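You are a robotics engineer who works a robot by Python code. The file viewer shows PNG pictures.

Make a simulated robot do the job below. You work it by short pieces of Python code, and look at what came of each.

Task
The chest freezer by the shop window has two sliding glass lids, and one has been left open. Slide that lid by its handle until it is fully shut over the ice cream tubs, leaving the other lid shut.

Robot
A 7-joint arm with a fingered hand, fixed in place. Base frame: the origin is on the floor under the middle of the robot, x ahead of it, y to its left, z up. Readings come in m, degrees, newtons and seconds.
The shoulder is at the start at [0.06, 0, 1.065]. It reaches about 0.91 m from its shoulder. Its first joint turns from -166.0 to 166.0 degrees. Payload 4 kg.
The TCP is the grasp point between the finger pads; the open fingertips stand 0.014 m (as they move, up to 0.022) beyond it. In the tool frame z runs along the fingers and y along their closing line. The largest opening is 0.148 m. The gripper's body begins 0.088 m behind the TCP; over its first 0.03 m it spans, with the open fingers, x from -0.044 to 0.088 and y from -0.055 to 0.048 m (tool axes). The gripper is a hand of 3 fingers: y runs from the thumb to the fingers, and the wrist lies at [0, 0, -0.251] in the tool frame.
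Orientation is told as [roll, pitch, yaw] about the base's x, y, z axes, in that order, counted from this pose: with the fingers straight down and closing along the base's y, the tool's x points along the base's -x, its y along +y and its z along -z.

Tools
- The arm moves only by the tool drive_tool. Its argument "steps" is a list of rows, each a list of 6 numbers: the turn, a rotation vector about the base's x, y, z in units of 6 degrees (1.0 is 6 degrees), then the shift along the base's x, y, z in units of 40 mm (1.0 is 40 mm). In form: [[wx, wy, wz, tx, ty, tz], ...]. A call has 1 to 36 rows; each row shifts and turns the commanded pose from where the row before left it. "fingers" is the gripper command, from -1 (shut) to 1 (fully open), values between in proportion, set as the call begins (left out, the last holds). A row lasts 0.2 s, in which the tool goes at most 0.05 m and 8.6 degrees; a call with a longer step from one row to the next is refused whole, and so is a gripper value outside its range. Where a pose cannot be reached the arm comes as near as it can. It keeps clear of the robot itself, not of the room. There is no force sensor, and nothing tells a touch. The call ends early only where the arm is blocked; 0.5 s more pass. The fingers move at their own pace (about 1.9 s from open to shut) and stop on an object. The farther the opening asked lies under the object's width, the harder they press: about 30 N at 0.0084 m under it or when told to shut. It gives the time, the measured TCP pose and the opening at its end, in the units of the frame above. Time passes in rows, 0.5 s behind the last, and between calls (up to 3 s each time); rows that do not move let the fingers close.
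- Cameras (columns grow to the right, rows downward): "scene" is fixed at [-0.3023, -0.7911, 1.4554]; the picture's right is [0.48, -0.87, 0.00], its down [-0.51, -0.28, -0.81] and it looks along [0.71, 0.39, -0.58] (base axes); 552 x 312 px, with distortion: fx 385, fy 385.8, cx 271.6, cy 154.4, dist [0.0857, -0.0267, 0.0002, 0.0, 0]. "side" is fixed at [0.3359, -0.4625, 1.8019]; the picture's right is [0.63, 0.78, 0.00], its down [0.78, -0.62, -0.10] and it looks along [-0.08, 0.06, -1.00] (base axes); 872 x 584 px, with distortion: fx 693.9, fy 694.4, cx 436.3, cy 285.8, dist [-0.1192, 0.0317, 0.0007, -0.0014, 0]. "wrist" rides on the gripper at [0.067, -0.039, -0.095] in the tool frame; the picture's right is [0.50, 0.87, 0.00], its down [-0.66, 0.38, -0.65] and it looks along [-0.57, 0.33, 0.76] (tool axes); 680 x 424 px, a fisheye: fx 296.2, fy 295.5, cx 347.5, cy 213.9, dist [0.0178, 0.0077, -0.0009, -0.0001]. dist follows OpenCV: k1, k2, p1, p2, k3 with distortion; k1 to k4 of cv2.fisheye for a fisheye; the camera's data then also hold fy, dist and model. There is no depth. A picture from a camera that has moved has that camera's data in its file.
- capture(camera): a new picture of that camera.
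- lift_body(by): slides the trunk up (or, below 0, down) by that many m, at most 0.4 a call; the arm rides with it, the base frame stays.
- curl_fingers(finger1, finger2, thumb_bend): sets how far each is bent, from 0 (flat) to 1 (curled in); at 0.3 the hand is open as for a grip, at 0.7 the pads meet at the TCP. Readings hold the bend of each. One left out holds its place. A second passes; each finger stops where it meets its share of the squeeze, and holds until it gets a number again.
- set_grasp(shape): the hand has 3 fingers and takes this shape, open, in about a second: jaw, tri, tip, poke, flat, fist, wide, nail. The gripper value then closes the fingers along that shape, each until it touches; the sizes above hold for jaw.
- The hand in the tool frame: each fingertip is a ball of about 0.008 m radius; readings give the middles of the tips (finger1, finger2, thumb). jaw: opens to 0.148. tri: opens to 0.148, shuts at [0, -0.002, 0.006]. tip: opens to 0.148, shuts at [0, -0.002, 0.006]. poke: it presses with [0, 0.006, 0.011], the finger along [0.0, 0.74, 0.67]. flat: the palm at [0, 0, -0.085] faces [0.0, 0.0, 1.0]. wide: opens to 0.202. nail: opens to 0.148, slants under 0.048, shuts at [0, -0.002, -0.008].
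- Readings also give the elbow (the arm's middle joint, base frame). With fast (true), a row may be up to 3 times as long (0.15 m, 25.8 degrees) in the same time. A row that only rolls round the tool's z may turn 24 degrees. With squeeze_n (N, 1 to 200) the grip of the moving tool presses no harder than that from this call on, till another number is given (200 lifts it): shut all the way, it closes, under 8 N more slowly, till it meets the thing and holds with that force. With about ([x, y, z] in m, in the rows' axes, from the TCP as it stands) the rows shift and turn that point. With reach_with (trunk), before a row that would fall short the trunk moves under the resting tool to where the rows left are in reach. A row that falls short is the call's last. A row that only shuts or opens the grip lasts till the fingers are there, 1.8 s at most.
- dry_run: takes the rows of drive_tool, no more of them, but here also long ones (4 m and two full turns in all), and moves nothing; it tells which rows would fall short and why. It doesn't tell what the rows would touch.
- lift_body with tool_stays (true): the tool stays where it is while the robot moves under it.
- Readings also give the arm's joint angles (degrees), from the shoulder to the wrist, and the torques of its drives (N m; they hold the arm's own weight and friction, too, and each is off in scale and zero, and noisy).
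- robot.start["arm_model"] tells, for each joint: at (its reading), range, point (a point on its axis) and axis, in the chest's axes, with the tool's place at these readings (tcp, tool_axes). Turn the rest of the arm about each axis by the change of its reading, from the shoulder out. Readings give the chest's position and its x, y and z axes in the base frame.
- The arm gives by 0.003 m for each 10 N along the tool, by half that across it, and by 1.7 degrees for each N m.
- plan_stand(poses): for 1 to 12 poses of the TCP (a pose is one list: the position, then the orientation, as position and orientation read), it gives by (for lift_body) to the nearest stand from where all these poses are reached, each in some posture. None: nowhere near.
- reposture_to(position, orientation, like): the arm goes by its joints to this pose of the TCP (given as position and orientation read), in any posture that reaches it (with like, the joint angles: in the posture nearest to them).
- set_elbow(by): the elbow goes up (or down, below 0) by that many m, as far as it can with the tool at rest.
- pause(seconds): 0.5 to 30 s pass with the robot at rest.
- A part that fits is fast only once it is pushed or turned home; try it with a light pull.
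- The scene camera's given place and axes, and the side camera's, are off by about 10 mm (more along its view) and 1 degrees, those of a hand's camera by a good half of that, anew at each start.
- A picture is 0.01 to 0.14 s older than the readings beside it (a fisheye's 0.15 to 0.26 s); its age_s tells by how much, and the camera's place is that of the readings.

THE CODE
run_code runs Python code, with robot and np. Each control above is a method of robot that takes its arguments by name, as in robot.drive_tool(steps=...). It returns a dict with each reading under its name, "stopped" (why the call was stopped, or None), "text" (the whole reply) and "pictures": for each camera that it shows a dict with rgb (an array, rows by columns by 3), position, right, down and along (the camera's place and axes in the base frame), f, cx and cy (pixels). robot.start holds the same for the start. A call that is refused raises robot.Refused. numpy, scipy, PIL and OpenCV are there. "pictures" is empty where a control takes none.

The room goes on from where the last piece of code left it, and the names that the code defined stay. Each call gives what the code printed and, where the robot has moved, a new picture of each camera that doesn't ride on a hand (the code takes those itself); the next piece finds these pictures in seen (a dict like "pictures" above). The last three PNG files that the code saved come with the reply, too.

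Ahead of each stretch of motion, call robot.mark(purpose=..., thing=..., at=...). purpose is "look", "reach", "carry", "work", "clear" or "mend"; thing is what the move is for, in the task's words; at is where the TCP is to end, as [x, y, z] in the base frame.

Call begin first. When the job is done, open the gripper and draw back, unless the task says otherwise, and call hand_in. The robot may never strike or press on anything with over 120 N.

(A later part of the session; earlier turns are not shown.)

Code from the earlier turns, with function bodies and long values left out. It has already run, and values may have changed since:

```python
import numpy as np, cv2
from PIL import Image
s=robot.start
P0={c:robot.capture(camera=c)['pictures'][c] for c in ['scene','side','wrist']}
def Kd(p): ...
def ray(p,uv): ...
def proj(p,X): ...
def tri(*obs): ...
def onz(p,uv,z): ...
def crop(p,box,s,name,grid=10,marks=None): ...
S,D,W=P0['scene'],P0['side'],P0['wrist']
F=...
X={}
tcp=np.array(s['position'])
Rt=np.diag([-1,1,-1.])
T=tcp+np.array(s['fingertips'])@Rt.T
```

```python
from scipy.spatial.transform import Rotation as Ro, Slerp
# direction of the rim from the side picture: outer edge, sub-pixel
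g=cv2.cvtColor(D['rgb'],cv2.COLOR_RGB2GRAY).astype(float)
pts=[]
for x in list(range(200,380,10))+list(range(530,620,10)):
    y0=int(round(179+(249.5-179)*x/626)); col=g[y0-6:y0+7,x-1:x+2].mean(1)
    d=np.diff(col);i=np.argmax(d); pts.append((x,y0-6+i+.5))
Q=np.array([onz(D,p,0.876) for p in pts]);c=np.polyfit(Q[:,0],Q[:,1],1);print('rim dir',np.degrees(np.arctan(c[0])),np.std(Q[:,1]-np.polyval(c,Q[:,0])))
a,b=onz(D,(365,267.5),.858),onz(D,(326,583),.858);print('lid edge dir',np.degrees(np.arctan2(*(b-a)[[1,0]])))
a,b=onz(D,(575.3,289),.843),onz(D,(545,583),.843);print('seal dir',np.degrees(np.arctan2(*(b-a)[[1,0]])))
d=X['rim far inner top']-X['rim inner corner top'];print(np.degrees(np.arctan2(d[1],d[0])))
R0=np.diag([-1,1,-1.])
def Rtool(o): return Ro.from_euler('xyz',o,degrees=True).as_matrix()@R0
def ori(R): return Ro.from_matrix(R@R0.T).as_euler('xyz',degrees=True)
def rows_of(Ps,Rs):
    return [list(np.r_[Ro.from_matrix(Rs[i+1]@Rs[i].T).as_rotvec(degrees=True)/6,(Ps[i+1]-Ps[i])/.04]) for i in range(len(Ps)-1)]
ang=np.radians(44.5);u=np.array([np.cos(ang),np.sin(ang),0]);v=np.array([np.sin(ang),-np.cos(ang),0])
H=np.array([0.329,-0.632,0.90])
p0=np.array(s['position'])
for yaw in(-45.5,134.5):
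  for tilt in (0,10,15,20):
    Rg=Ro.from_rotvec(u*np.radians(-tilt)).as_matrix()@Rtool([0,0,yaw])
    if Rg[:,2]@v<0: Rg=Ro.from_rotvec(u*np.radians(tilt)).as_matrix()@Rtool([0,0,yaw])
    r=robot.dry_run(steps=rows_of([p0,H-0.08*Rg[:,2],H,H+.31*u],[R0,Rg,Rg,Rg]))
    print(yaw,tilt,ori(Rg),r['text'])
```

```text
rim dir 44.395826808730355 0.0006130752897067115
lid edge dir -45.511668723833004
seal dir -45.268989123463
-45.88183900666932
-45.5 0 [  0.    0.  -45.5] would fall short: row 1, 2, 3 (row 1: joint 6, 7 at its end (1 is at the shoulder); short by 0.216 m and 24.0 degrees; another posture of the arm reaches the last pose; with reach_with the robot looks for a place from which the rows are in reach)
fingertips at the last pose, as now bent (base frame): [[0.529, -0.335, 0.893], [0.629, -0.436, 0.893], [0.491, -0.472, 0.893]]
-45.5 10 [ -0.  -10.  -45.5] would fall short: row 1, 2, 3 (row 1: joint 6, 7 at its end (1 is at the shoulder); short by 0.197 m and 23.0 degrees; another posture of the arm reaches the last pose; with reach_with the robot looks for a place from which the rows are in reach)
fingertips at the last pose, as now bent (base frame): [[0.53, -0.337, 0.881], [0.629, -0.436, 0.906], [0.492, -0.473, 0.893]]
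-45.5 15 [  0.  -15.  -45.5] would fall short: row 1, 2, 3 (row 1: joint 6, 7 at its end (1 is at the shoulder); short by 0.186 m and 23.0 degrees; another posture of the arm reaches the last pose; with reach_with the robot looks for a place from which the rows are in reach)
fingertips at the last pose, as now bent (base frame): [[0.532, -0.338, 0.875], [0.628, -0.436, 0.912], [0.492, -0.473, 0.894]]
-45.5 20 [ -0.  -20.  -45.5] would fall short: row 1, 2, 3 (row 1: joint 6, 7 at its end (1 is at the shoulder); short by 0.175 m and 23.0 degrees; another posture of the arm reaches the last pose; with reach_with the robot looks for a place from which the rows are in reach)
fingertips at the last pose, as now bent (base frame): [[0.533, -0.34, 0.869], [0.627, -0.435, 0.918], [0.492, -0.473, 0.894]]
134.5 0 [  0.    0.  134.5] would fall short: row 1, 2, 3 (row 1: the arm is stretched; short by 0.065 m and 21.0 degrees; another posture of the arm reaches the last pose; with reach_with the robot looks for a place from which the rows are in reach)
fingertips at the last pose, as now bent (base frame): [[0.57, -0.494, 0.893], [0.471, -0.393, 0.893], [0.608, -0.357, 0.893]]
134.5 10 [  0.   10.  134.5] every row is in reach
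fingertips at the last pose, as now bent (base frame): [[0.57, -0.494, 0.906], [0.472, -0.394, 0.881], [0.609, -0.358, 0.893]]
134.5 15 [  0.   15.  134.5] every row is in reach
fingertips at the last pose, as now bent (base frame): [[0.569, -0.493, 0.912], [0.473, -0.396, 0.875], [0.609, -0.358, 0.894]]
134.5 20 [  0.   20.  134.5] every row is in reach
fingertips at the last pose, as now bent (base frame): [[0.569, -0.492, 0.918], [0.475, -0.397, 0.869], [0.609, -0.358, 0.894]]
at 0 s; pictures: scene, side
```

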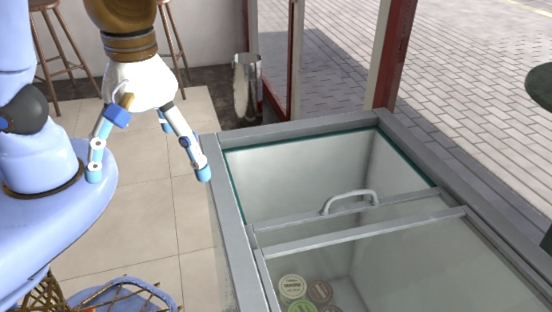

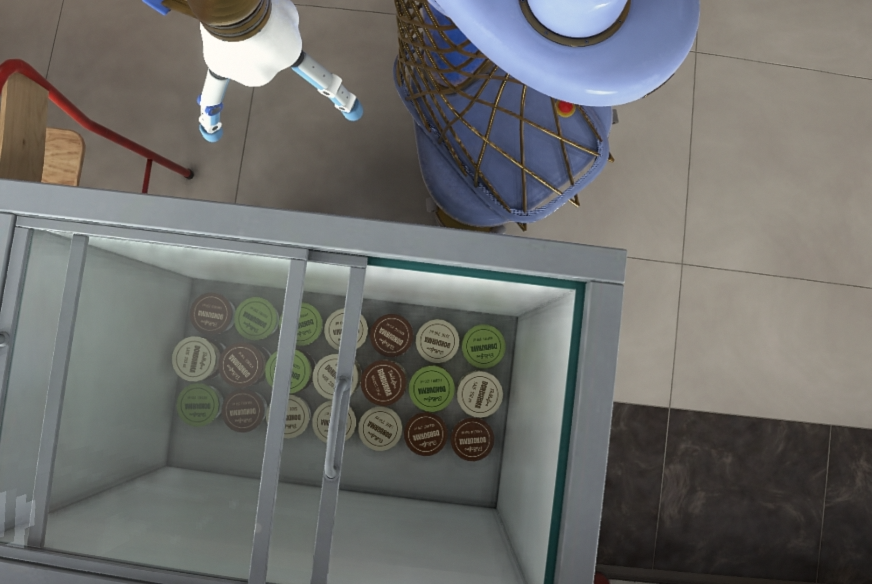

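```python
def ease(n):
    t=(np.arange(n)+.5)/n;w=np.minimum(1,np.minimum(t,1-t)/.2);w=np.sin(w*np.pi/2);return np.r_[0,np.cumsum(w)]/w.sum()
def line(pa,Ra,pb,Rb,n):
    e=np.clip(ease(n),0,1);sl=Slerp([0,1],Ro.from_matrix([Ra,Rb]))
    return [pa+(pb-pa)*t for t in e],list(sl(e).as_matrix())
def show(r):
    for k in['stopped','clock','position','orientation','finger_gap','bend','fingertips','joint angles','joint torques','elbow','chest position']:print(k,r.get(k))
Rg=Rtool([0,13,134.5])
pre=H-0.07*Rg[:,2]
Ps,Rs=line(p0,R0,pre,Rg,19)
rows=rows_of(Ps,Rs);print(np.linalg.norm(np.array(rows)[:,:3],axis=1).max()*6)
dr=robot.dry_run(steps=rows)['text'];print(dr)
if 'every row is in reach' in dr:
    robot.mark(purpose='reach',thing='handle of the open lid',at=pre.tolist())
    r=robot.drive_tool(steps=rows,fingers=-0.05);show(r)
    W1=robot.capture(camera='wrist')['pictures']['wrist']
    crop(W1,(0,0,680,424),2,'c.png',grid=50,marks=proj(W1,[X['foot near'],X['foot far'],H]))
```

```text
8.283007756746882
every row is in reach
fingertips at the last pose, as now bent (base frame): [[0.338, -0.699, 0.977], [0.241, -0.601, 0.945], [0.377, -0.564, 0.961]]
stopped None
clock 4.2
position [0.3172, -0.6202, 0.9665]
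orientation [0.1, 13.0, 134.8]
finger_gap 0.0703
bend [0.51, 0.51, 0.51]
fingertips [[0.0368, 0.0204, 0.0057], [-0.0369, 0.0221, 0.0058], [-0.0002, -0.0423, 0.0061]]
joint angles [66.4, 54.7, -7.6, 45.3, 12.5, 68.6, 61.6]
joint torques [0.03, -19.47, -0.32, -7.18, 0.29, -0.28, 0.03]
elbow [0.1762, -0.2705, 1.2275]
chest position [0.0001, 0.0008, 1.0653]
at 4 s; pictures: scene, side, c.png
```

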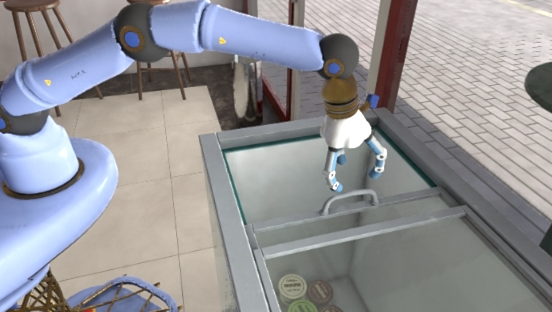

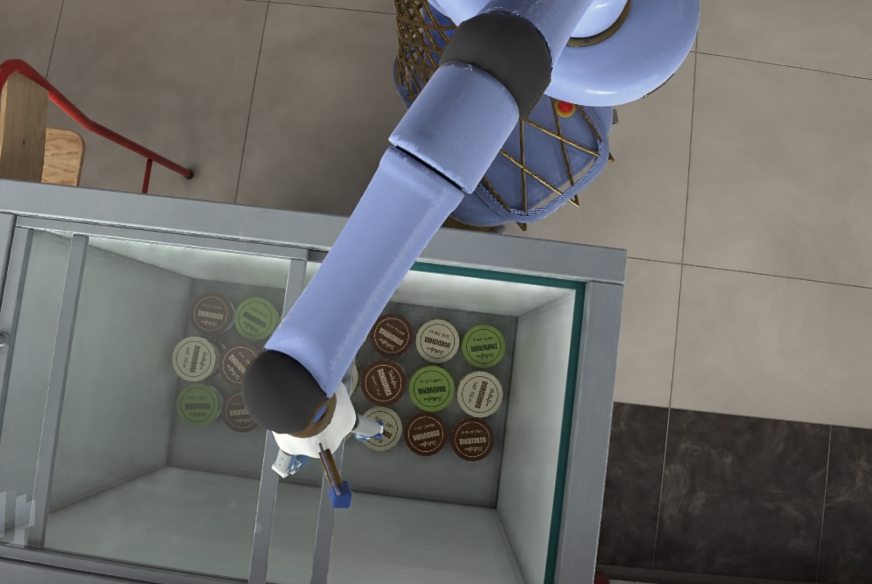

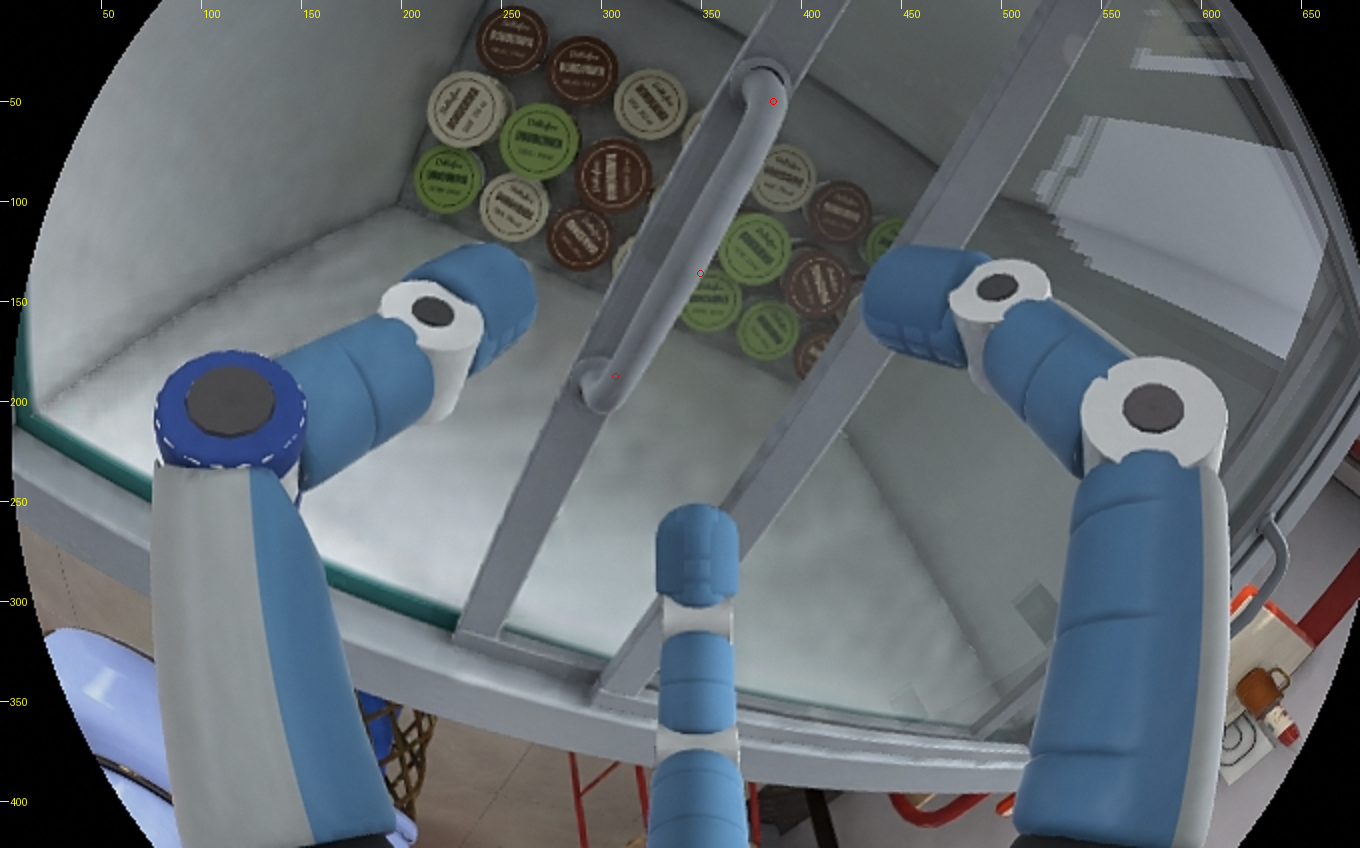

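```python
S1=seen['scene'];D1=seen['side']
crop(W1,(270,10,420,220),6,'a.png')
crop(W1,(200,280,360,380),8,'b.png')
tcp=np.array(r['position']);T=tcp+np.array(r['fingertips'])@Rtool(r['orientation']).T
crop(S1,(300,130,410,225),10,'c.png',marks=proj(S1,T))
```

```text
at 4 s; pictures: a.png, b.png, c.png
```

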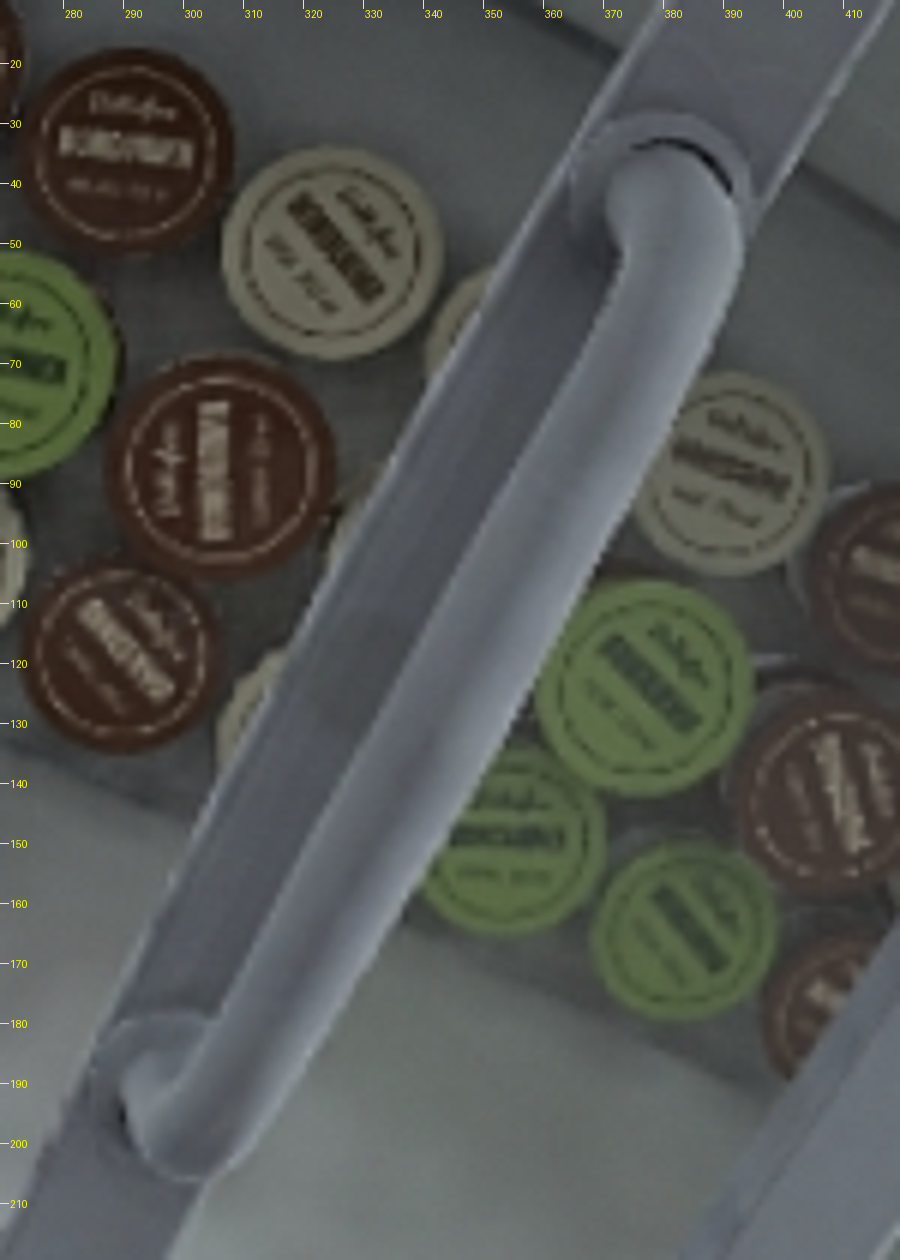

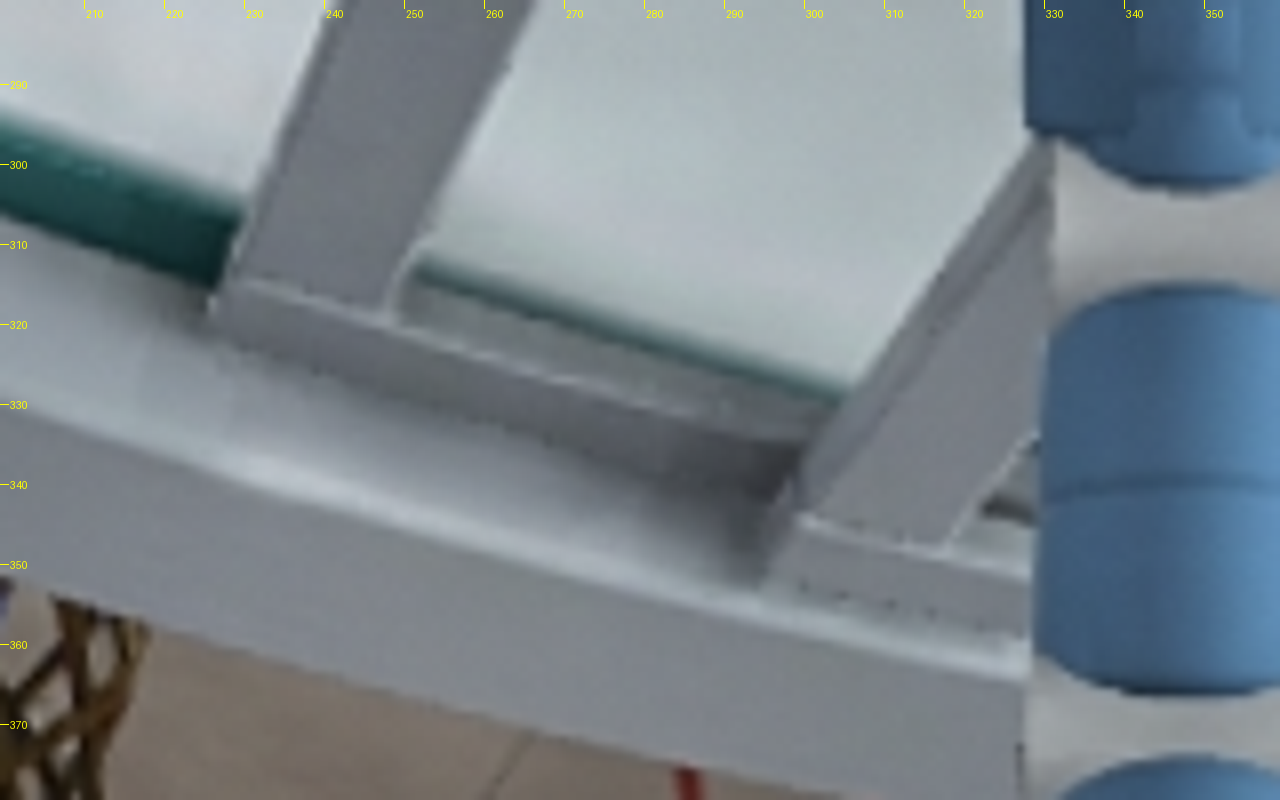

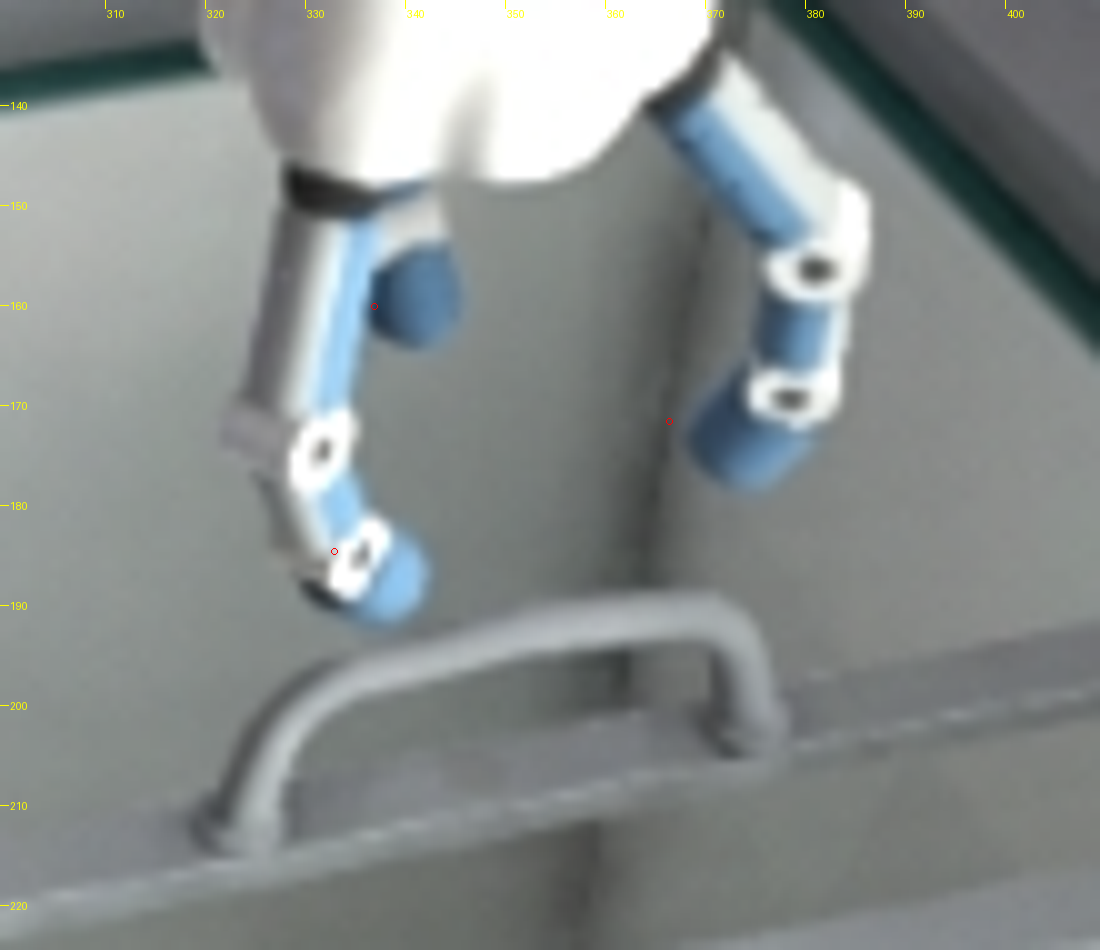

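```python
from scipy.optimize import least_squares
def corr(p,c):
    q=dict(p);B=np.stack([p['right'],p['down'],p['along']],1);B2=B@Ro.from_rotvec(c[3:]).as_matrix()
    q['position']=p['position']+B@c[:3];q['right'],q['down'],q['along']=B2.T;return q
cams={'S':(S,0),'D':(D,1),'W':(W,2),'W1':(W1,2)}
nm={id(S):'S',id(D):'D',id(W):'W'}
O={k:[(nm[id(p)],uv) for p,uv in o] for k,o in F.items() if k!='bar mid'}
O['foot near']+=[('W1',(297,190))];O['foot far']+=[('W1',(379.5,43))]
O['lid corner joint front']+=[('W1',(229,314))];O['lid corner joint back']+=[('W1',(248,319.3))]
O['upper joint front']+=[('W1',(299.5,344.5))];O['upper joint back']+=[('W1',(318,348))]
keys=list(O)
T0=p0+np.array(s['fingertips'])@R0.T;T1=T.copy()
known=[('S',T0[0],(93,175.5)),('S',T0[1],(167.5,127.5)),('S',T0[2],(203,174)),('D',T0[1],(352,111)),('D',T0[2],(211,132)),
       ('S',T1[0],(372.5,173.5)),('S',T1[1],(338,187.5)),('S',T1[2],(341,160))]
def res(x):
    C=x[:18].reshape(3,6);Pn=dict(zip(keys,x[18:].reshape(-1,3)))
    cc={k:corr(p,C[i]) for k,(p,i) in cams.items()};e=[]
    for k in keys:
        for c,uv in O[k]: e+=list((proj(cc[c],Pn[k])[0]-uv)/0.9)
    for c,Xk,uv in known: e+=list((proj(cc[c],Xk)[0]-uv)/2.5)
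    for i,sc in enumerate([1,1,.55]): e+=list(C[i]/(sc*np.array([.006,.006,.012,.01,.01,.01])))
    for a,b in [('foot near','foot far'),('lid corner joint front','lid corner joint back'),('upper joint front','upper joint back'),('rim inner corner top','rim far inner top'),('rim inner corner top','rim joint outer'),('rim inner corner top','rim outer corner'),('seal inner corner','seal far inner')]:
        e.append((Pn[a][2]-Pn[b][2])/.001)
    e.append((Pn['foot near'][2]-.002-Pn['lid corner joint front'][2])/.002)
    return np.array(e)
sol=least_squares(res,np.r_[np.zeros(18),np.concatenate([X[k] for k in keys])],x_scale=.01)
C=sol.x[:18].reshape(3,6);print(C,np.sqrt(np.mean(sol.fun**2)))
Pn=dict(zip(keys,sol.x[18:].reshape(-1,3)))
for k in keys:print(k,Pn[k],'u,v',round(Pn[k]@u,4),round(Pn[k]@v,4))
Sc,Dc,W1c=corr(S,C[0]),corr(D,C[1]),corr(W1,C[2])
d=Pn['rim far inner top']-Pn['rim inner corner top'];print(np.degrees(np.arctan2(d[1],d[0])))
Q=np.array([onz(Dc,p,Pn['rim outer corner'][2]) for p in pts]);c=np.polyfit(Q[:,0],Q[:,1],1);print('rim dir',np.degrees(np.arctan(c[0])))
mid=(Pn['foot near']+Pn['foot far'])/2;print('mid',mid,mid@u,mid@v)
for cam,uv in[(Sc,(351,192.7)),(W1c,(343.5,130))]:
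    o,w=ray(cam,uv);t=(mid-o)@u/(w@u);Y=o+t*w;print('bar',Y,Y@v)
for uv in[(335,127),(352,134)]:
    print(onz(W1c,uv,.898)@u)
```

```text
[[-0.0045  0.0027  0.0118  0.0072 -0.0026  0.0023]
 [ 0.0002 -0.0027  0.0026 -0.0025 -0.0021 -0.009 ]
 [ 0.0003  0.002   0.0085 -0.0008  0.0012  0.0007]] 0.4462950791906114
foot near [ 0.2868 -0.5842  0.8637] u,v -0.2049 0.6177
foot far [ 0.3718 -0.67    0.8634] u,v -0.2044 0.7385
lid corner joint front [ 0.1823 -0.4663  0.8637] u,v -0.1968 0.4604
lid corner joint back [ 0.1683 -0.4808  0.8638] u,v -0.217 0.4609
upper joint front [ 0.1256 -0.5228  0.8767] u,v -0.2768 0.461
upper joint back [ 0.1116 -0.5376  0.8765] u,v -0.2972 0.4617
rim inner corner top [ 0.3854 -0.2411  0.8826] u,v 0.1059 0.4421
rim joint outer [ 0.4163 -0.2083  0.8825] u,v 0.1509 0.4403
rim outer corner [ 0.3832 -0.1752  0.8825] u,v 0.1505 0.3936
seal inner corner [ 0.3838 -0.2569  0.8492] u,v 0.0937 0.4523
seal far inner [ 0.6954 -0.5748  0.8492] u,v 0.0931 0.8974
rim far inner top [ 0.7101 -0.5727  0.8827] u,v 0.1051 0.9062
-45.6017621035082
rim dir 44.908290574782825
mid [ 0.3293 -0.6271  0.8635] -0.2046770603005904 0.678102606872188
bar [ 0.3288 -0.6266  0.9036] 0.6773993762357033
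bar [ 0.3307 -0.6285  0.9051] 0.6800661024638853
-0.20089655497382414
-0.2117757017496762
at 4 s; pictures: none, as the robot has not moved
```

```python
ang=np.radians(44.6);u=np.array([np.cos(ang),np.sin(ang),0]);v=np.array([np.sin(ang),-np.cos(ang),0])
bar=np.array([0.3296,-0.6274,0.904]);G=bar-0.004*u
pc=np.array(r['position'])
Ps,Rs=line(pc,Rg,G,Rg,6)
robot.mark(purpose='reach',thing='handle of the open lid',at=G.tolist())
r=robot.drive_tool(steps=rows_of(Ps,Rs));show(r)
if r['stopped'] is None and np.linalg.norm(np.array(r['position'])-G)<0.004:
    r=robot.drive_tool(steps=[[0]*6],fingers=-1,squeeze_n=30);show(r)
W2=robot.capture(camera='wrist')['pictures']['wrist']
crop(W2,(0,0,680,424),2,'c.png',grid=50)
crop(robot.capture(camera='scene')['pictures']['scene'],(300,140,410,235),10,'a.png')
```

```text
stopped None
clock 6.0
position [0.3273, -0.631, 0.904]
orientation [0.0, 13.2, 134.7]
finger_gap 0.0703
bend [0.51, 0.51, 0.51]
fingertips [[0.0368, 0.0204, 0.0057], [-0.0369, 0.0221, 0.0058], [-0.0002, -0.0423, 0.0061]]
joint angles [66.2, 60.8, -7.5, 44.7, 13.2, 63.2, 61.3]
joint torques [-0.04, -20.1, -0.38, -7.01, 0.2, -0.34, 0.06]
elbow [0.1784, -0.2897, 1.1984]
chest position [0.0001, 0.0007, 1.0653]
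stopped None
clock 8.7
position [0.3257, -0.6326, 0.9031]
orientation [0.1, 13.2, 134.7]
finger_gap 0.0084
bend [0.68, 0.69, 0.65]
fingertips [[0.0094, 0.0059, 0.0068], [-0.0062, 0.004, 0.0073], [-0.0002, -0.0173, 0.0065]]
joint angles [66.3, 60.8, -7.5, 44.7, 13.2, 63.1, 61.3]
joint torques [-0.82, -19.98, 0.07, -7.38, 0.59, -0.08, 0.07]
elbow [0.1784, -0.2897, 1.1984]
chest position [0.0, 0.0005, 1.0653]
at 9 s; pictures: scene, side, c.png, a.png
```

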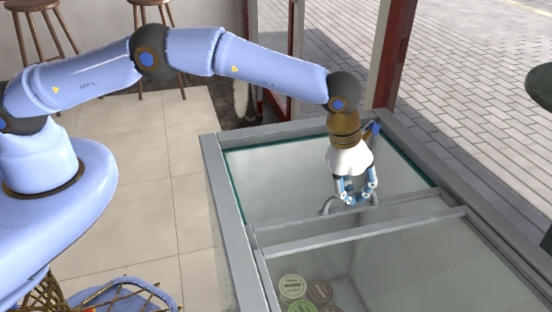

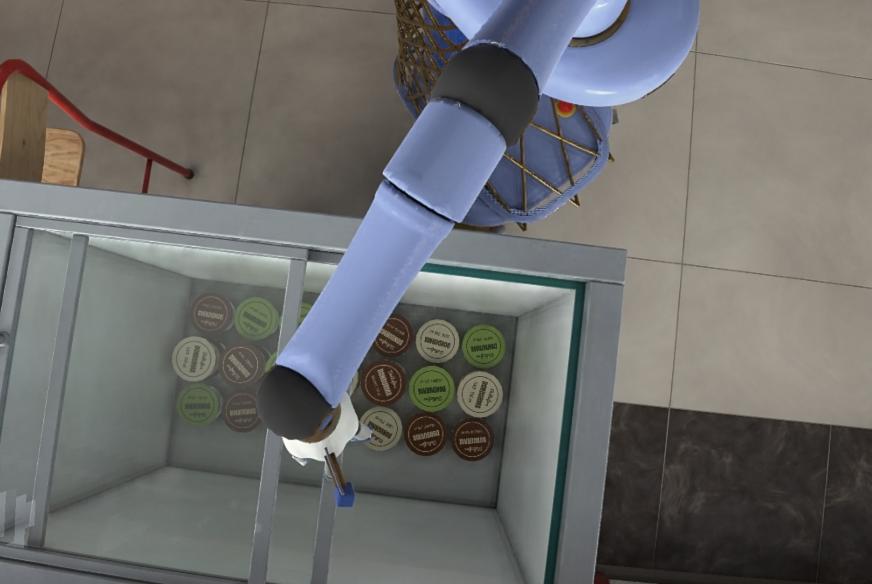

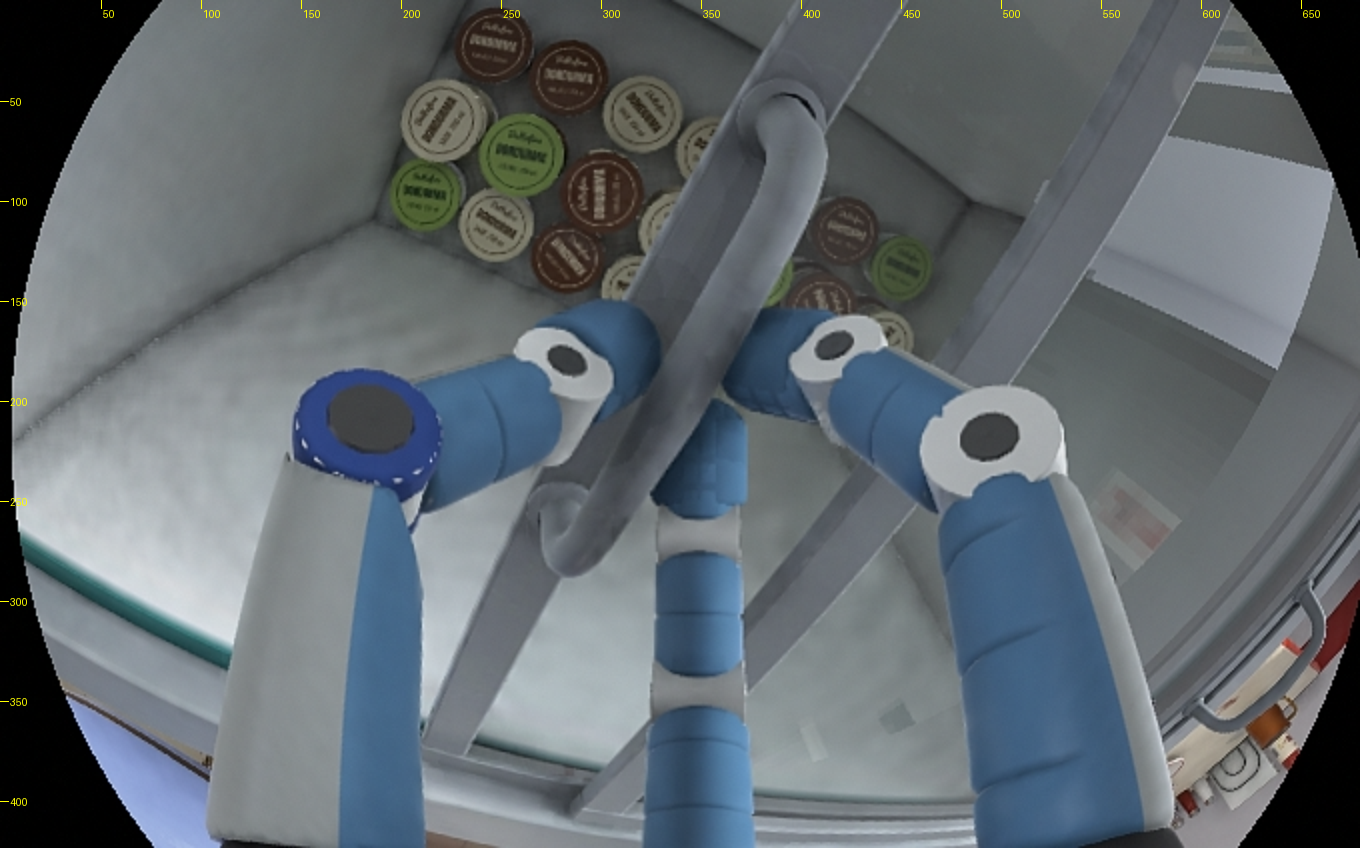

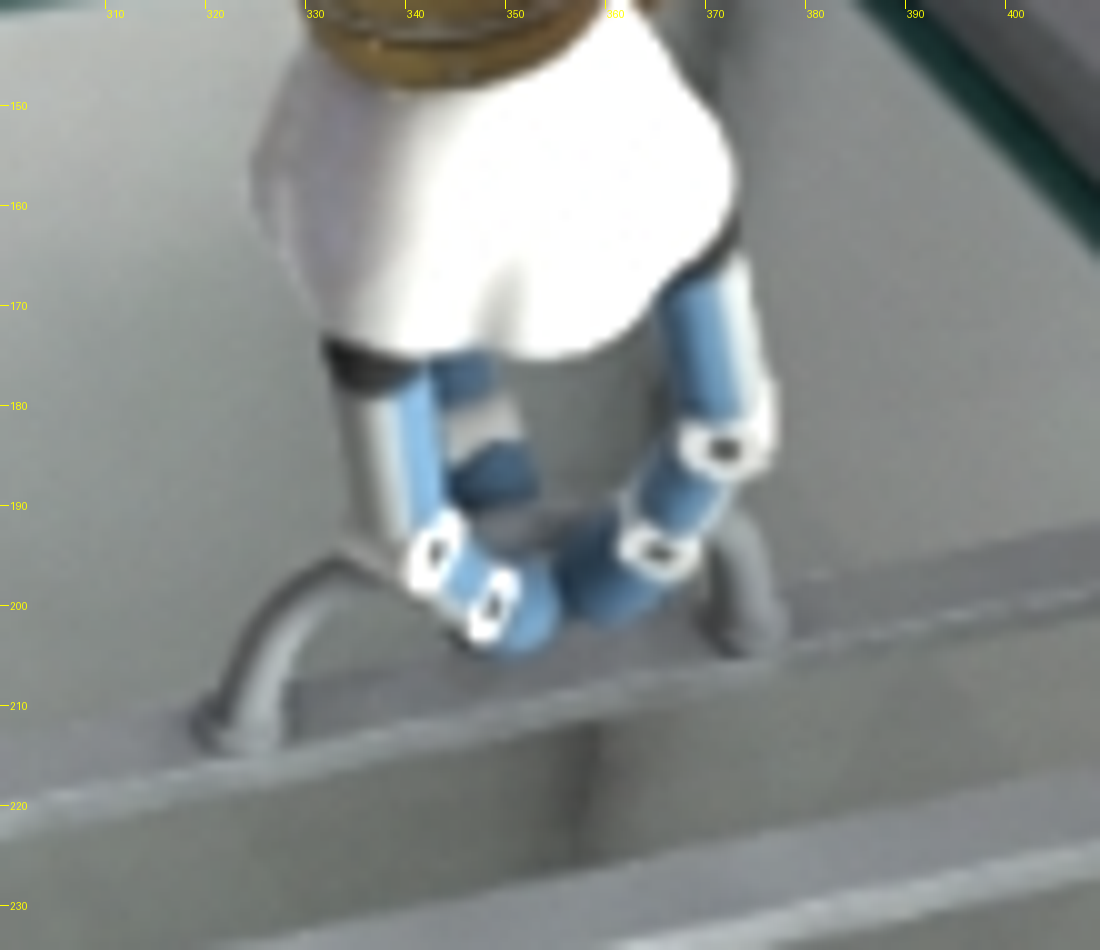

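```python
g0=np.array(r['position'])
Ps,Rs=line(G,Rg,G+0.292*u,Rg,20)
rows=rows_of(Ps,Rs);dr=robot.dry_run(steps=rows)['text'];print(dr)
if 'every row is in reach' in dr:
    robot.mark(purpose='work',thing='open lid, by its handle',at=(G+0.292*u).tolist())
    r=robot.drive_tool(steps=rows);show(r)
    d=np.array(r['position'])-g0;print('moved u,v,z',d@u,d@v,d[2])
    W3=robot.capture(camera='wrist')['pictures']['wrist']
    crop(W3,(0,0,680,424),2,'c.png',grid=50)
    S3=robot.capture(camera='scene')['pictures']['scene'];D3=robot.capture(camera='side')['pictures']['side']
    crop(S3,(190,80,410,190),6,'a.png')
    crop(D3,(480,230,680,584),4,'b.png',grid=20)
```

```text
every row is in reach
fingertips at the last pose, as now bent (base frame): [[0.538, -0.437, 0.9], [0.528, -0.424, 0.896], [0.548, -0.414, 0.899]]
stopped None
clock 13.1
position [0.535, -0.4251, 0.9003]
orientation [0.3, 13.0, 134.8]
finger_gap 0.0075
bend [0.71, 0.72, 0.66]
fingertips [[0.0058, 0.0036, 0.0059], [-0.0036, 0.0009, 0.0054], [-0.0009, -0.0123, 0.0041]]
joint angles [36.0, 48.7, -9.5, 69.1, 8.0, 49.8, 89.2]
joint torques [-1.26, -25.78, -0.12, -12.08, 0.65, -1.51, 0.13]
elbow [0.2808, -0.1683, 1.2629]
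chest position [0.0002, -0.0004, 1.0643]
moved u,v,z 0.2947238099224119 -0.0007847705512443029 -0.0028000000000000247
at 13 s; pictures: scene, side, c.png, a.png, b.png
```

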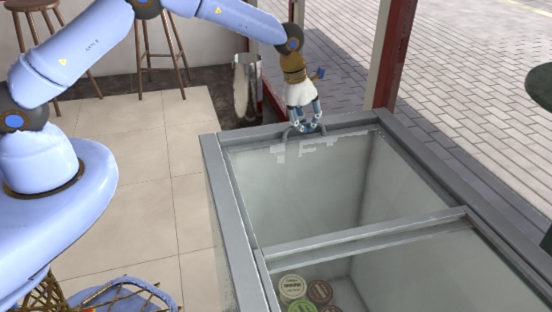

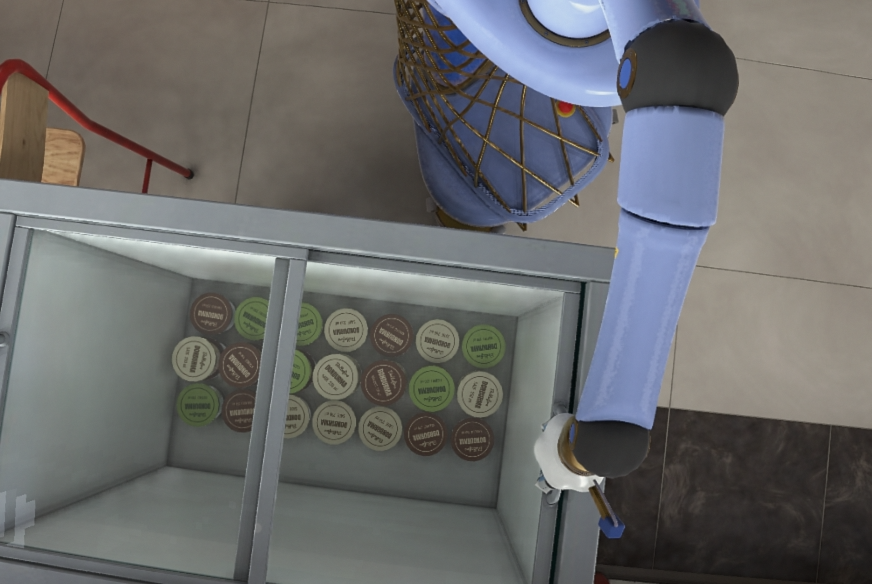

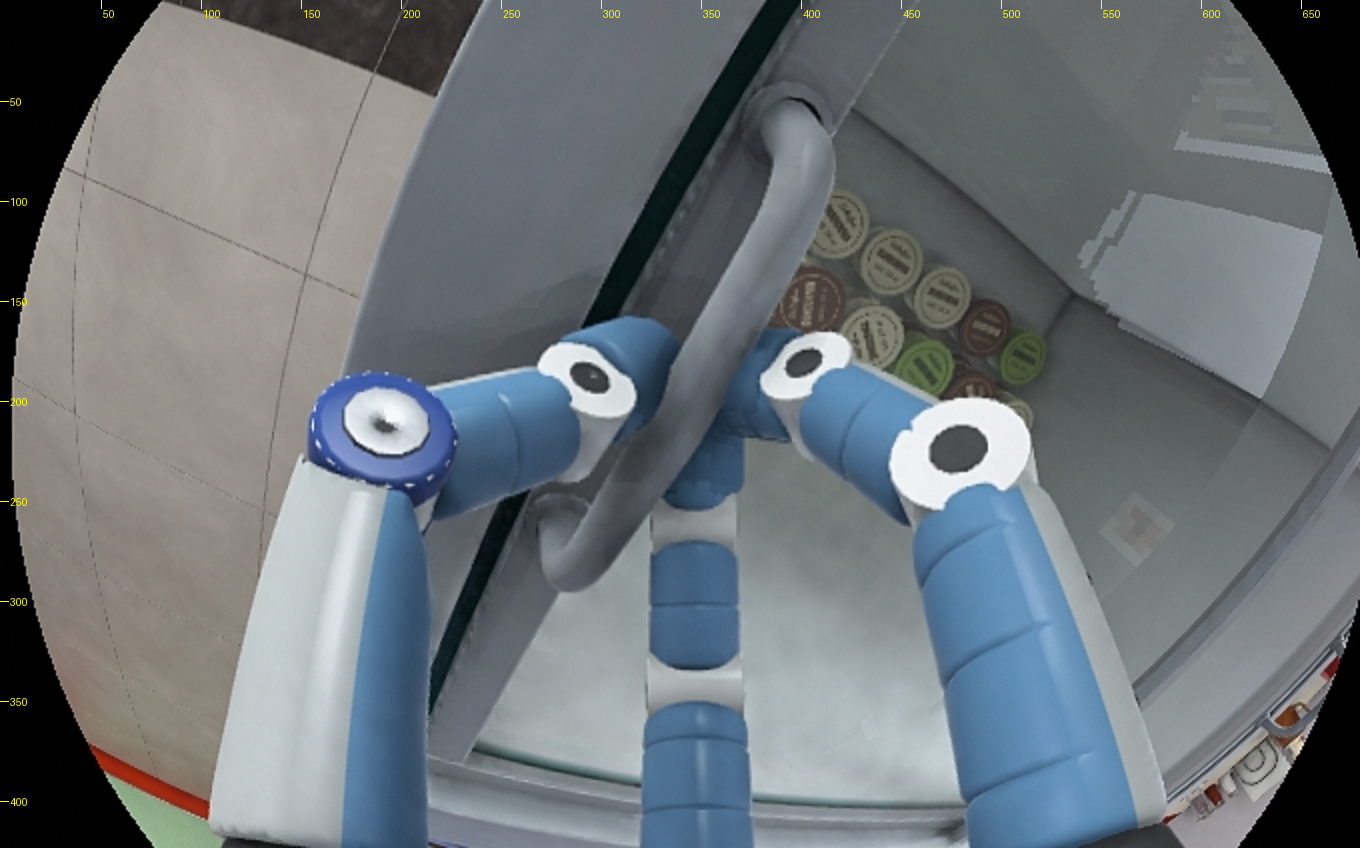

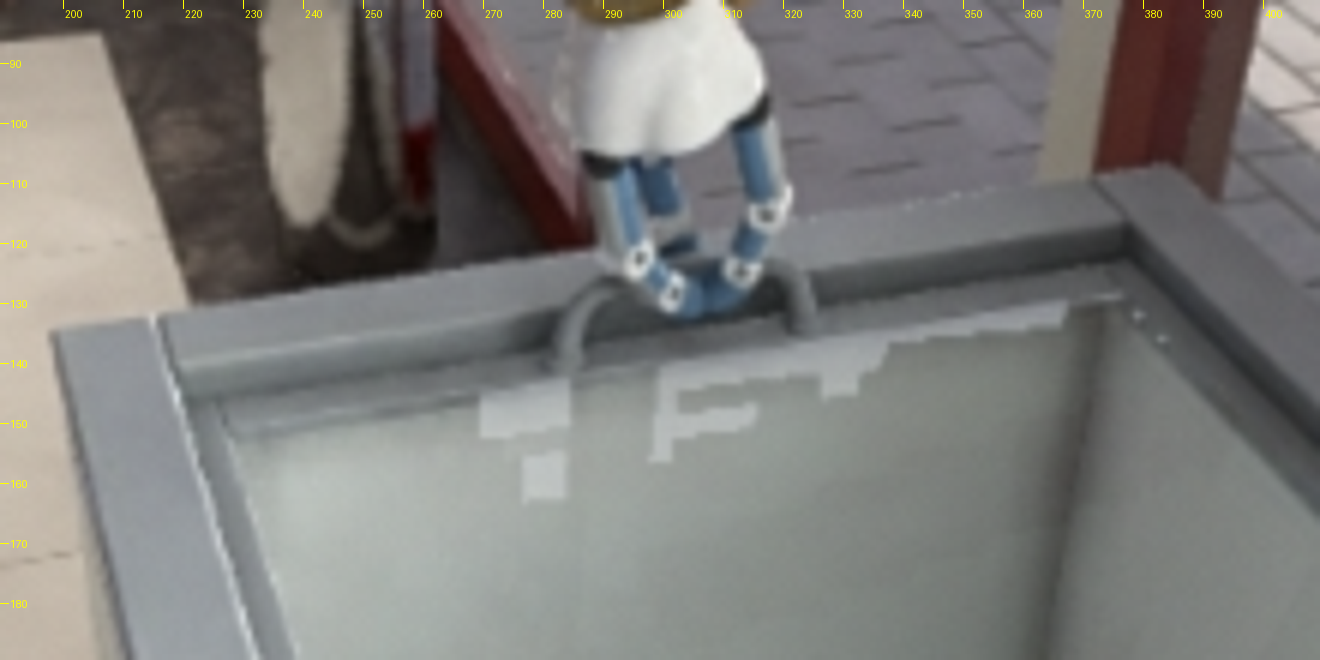

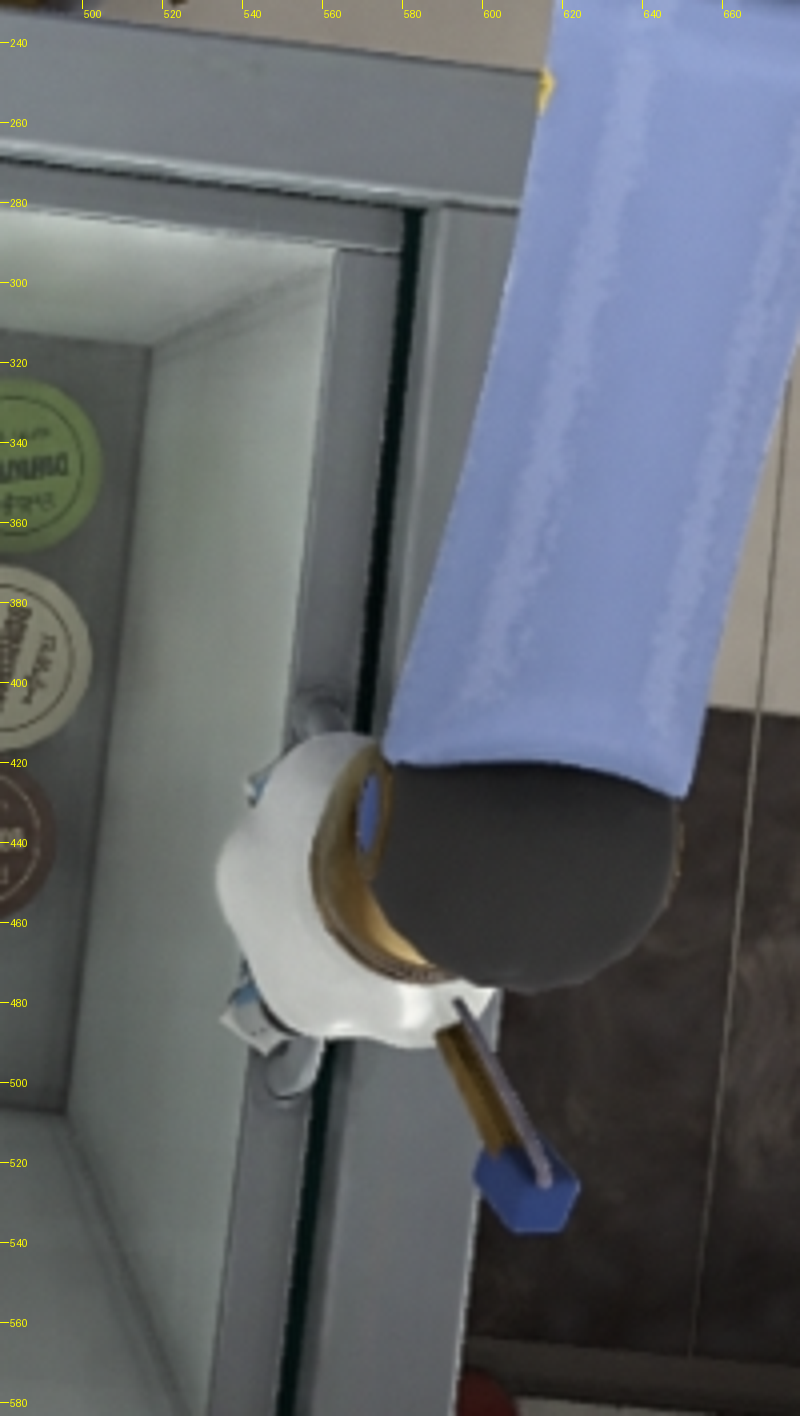

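```python
crop(D3,(550,265,610,325),16,'a.png',grid=5)
crop(D3,(260,235,320,295),16,'b.png',grid=5)
print('lid front',onz(Dc,(579.3,292),.8637)@u,'wall',onz(Dc,(584.5,290),.8492)@u, 'start',onz(Dc,(365.7,267.5),.8637)@u)
W3c=corr(W3,C[2])
print('wrist: lid front',onz(W3c,(350,89),.8637)@u,'rim edge',onz(W3c,(336,80),.8826)@u)
```

```text
lid front 0.09619356321211815 wall 0.10594275810346834 start -0.19644402602383593
wrist: lid front 0.09822888148616045 rim edge 0.10776874233537019
at 13 s; pictures: a.png, b.png
```

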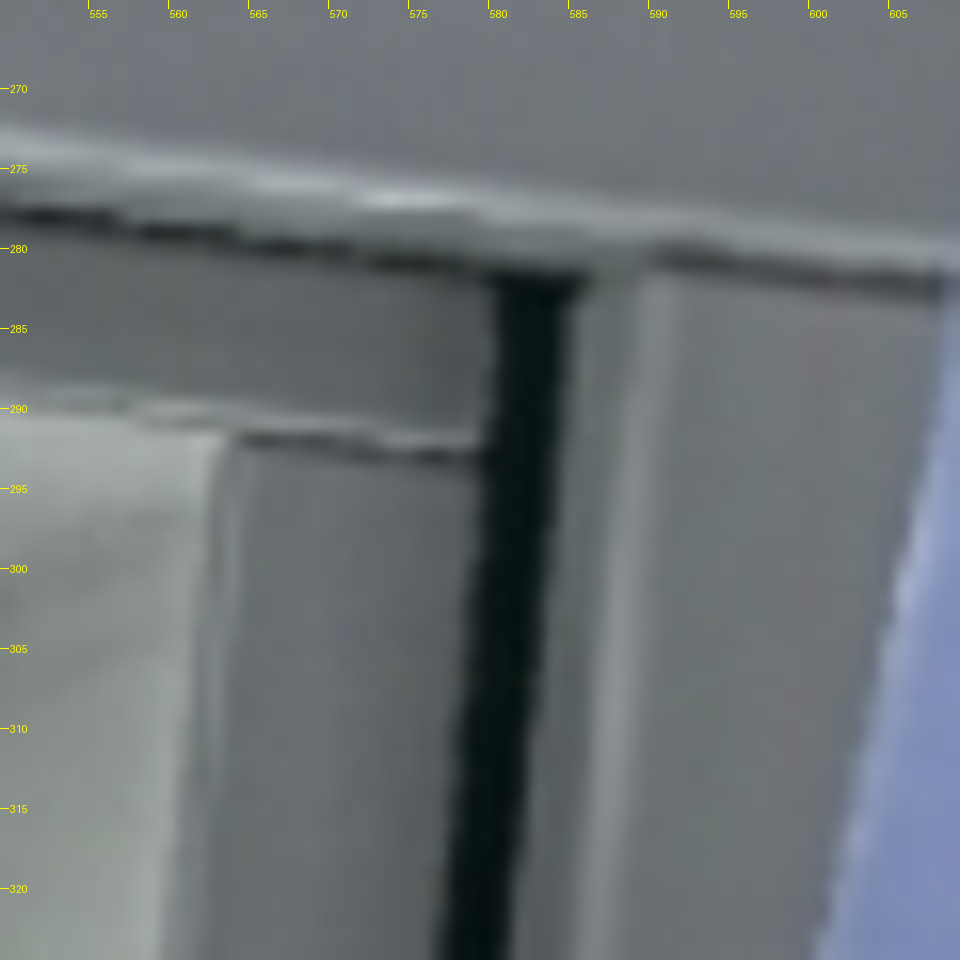

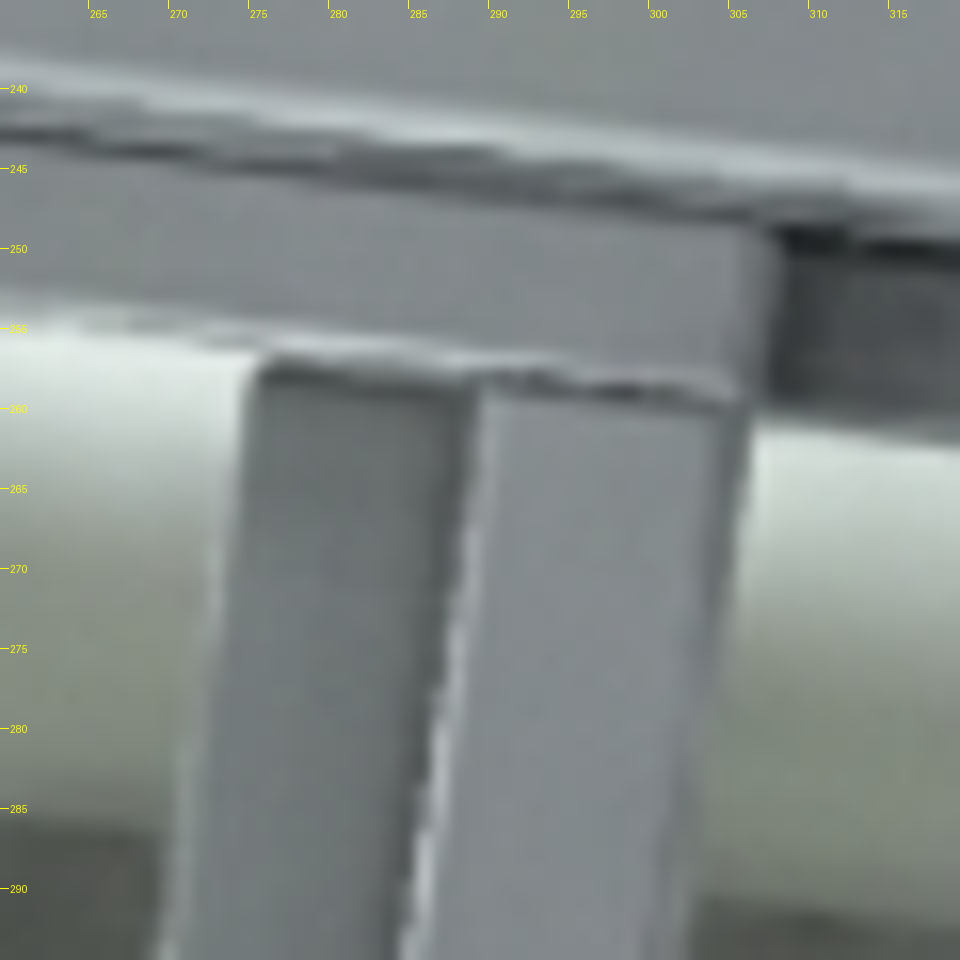

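```python
g1=np.array(r['position'])
robot.mark(purpose='work',thing='open lid, by its handle',at=(g1+0.010*u).tolist())
r=robot.drive_tool(steps=[list(np.r_[0,0,0,u*d/.04]) for d in (.004,.004,.003,.002)]);show(r)
d=np.array(r['position'])-g1;print('moved u,v,z',d@u,d@v,d[2])
W4=robot.capture(camera='wrist')['pictures']['wrist'];D4=robot.capture(camera='side')['pictures']['side']
crop(W4,(0,0,680,424),2,'c.png',grid=50)
crop(D4,(550,265,610,325),16,'a.png',grid=5)
crop(D4,(260,235,320,295),16,'b.png',grid=5)
```

```text
stopped None
clock 14.1
position [0.5389, -0.4188, 0.8994]
orientation [0.3, 13.0, 134.6]
finger_gap 0.0074
bend [0.71, 0.71, 0.66]
fingertips [[0.0047, 0.0053, 0.0057], [-0.0044, 0.0021, 0.0051], [-0.0002, -0.0114, 0.0042]]
joint angles [34.9, 48.8, -9.8, 68.9, 7.8, 49.8, 90.3]
joint torques [-5.81, -25.84, 3.8, -12.56, 2.07, -1.35, 0.13]
elbow [0.2823, -0.1644, 1.2577]
chest position [0.0001, -0.0009, 1.0643]
moved u,v,z 0.0072004658132344005 -0.0017473671830621148 -0.0009000000000000119
at 14 s; pictures: scene, side, c.png, a.png, b.png
```

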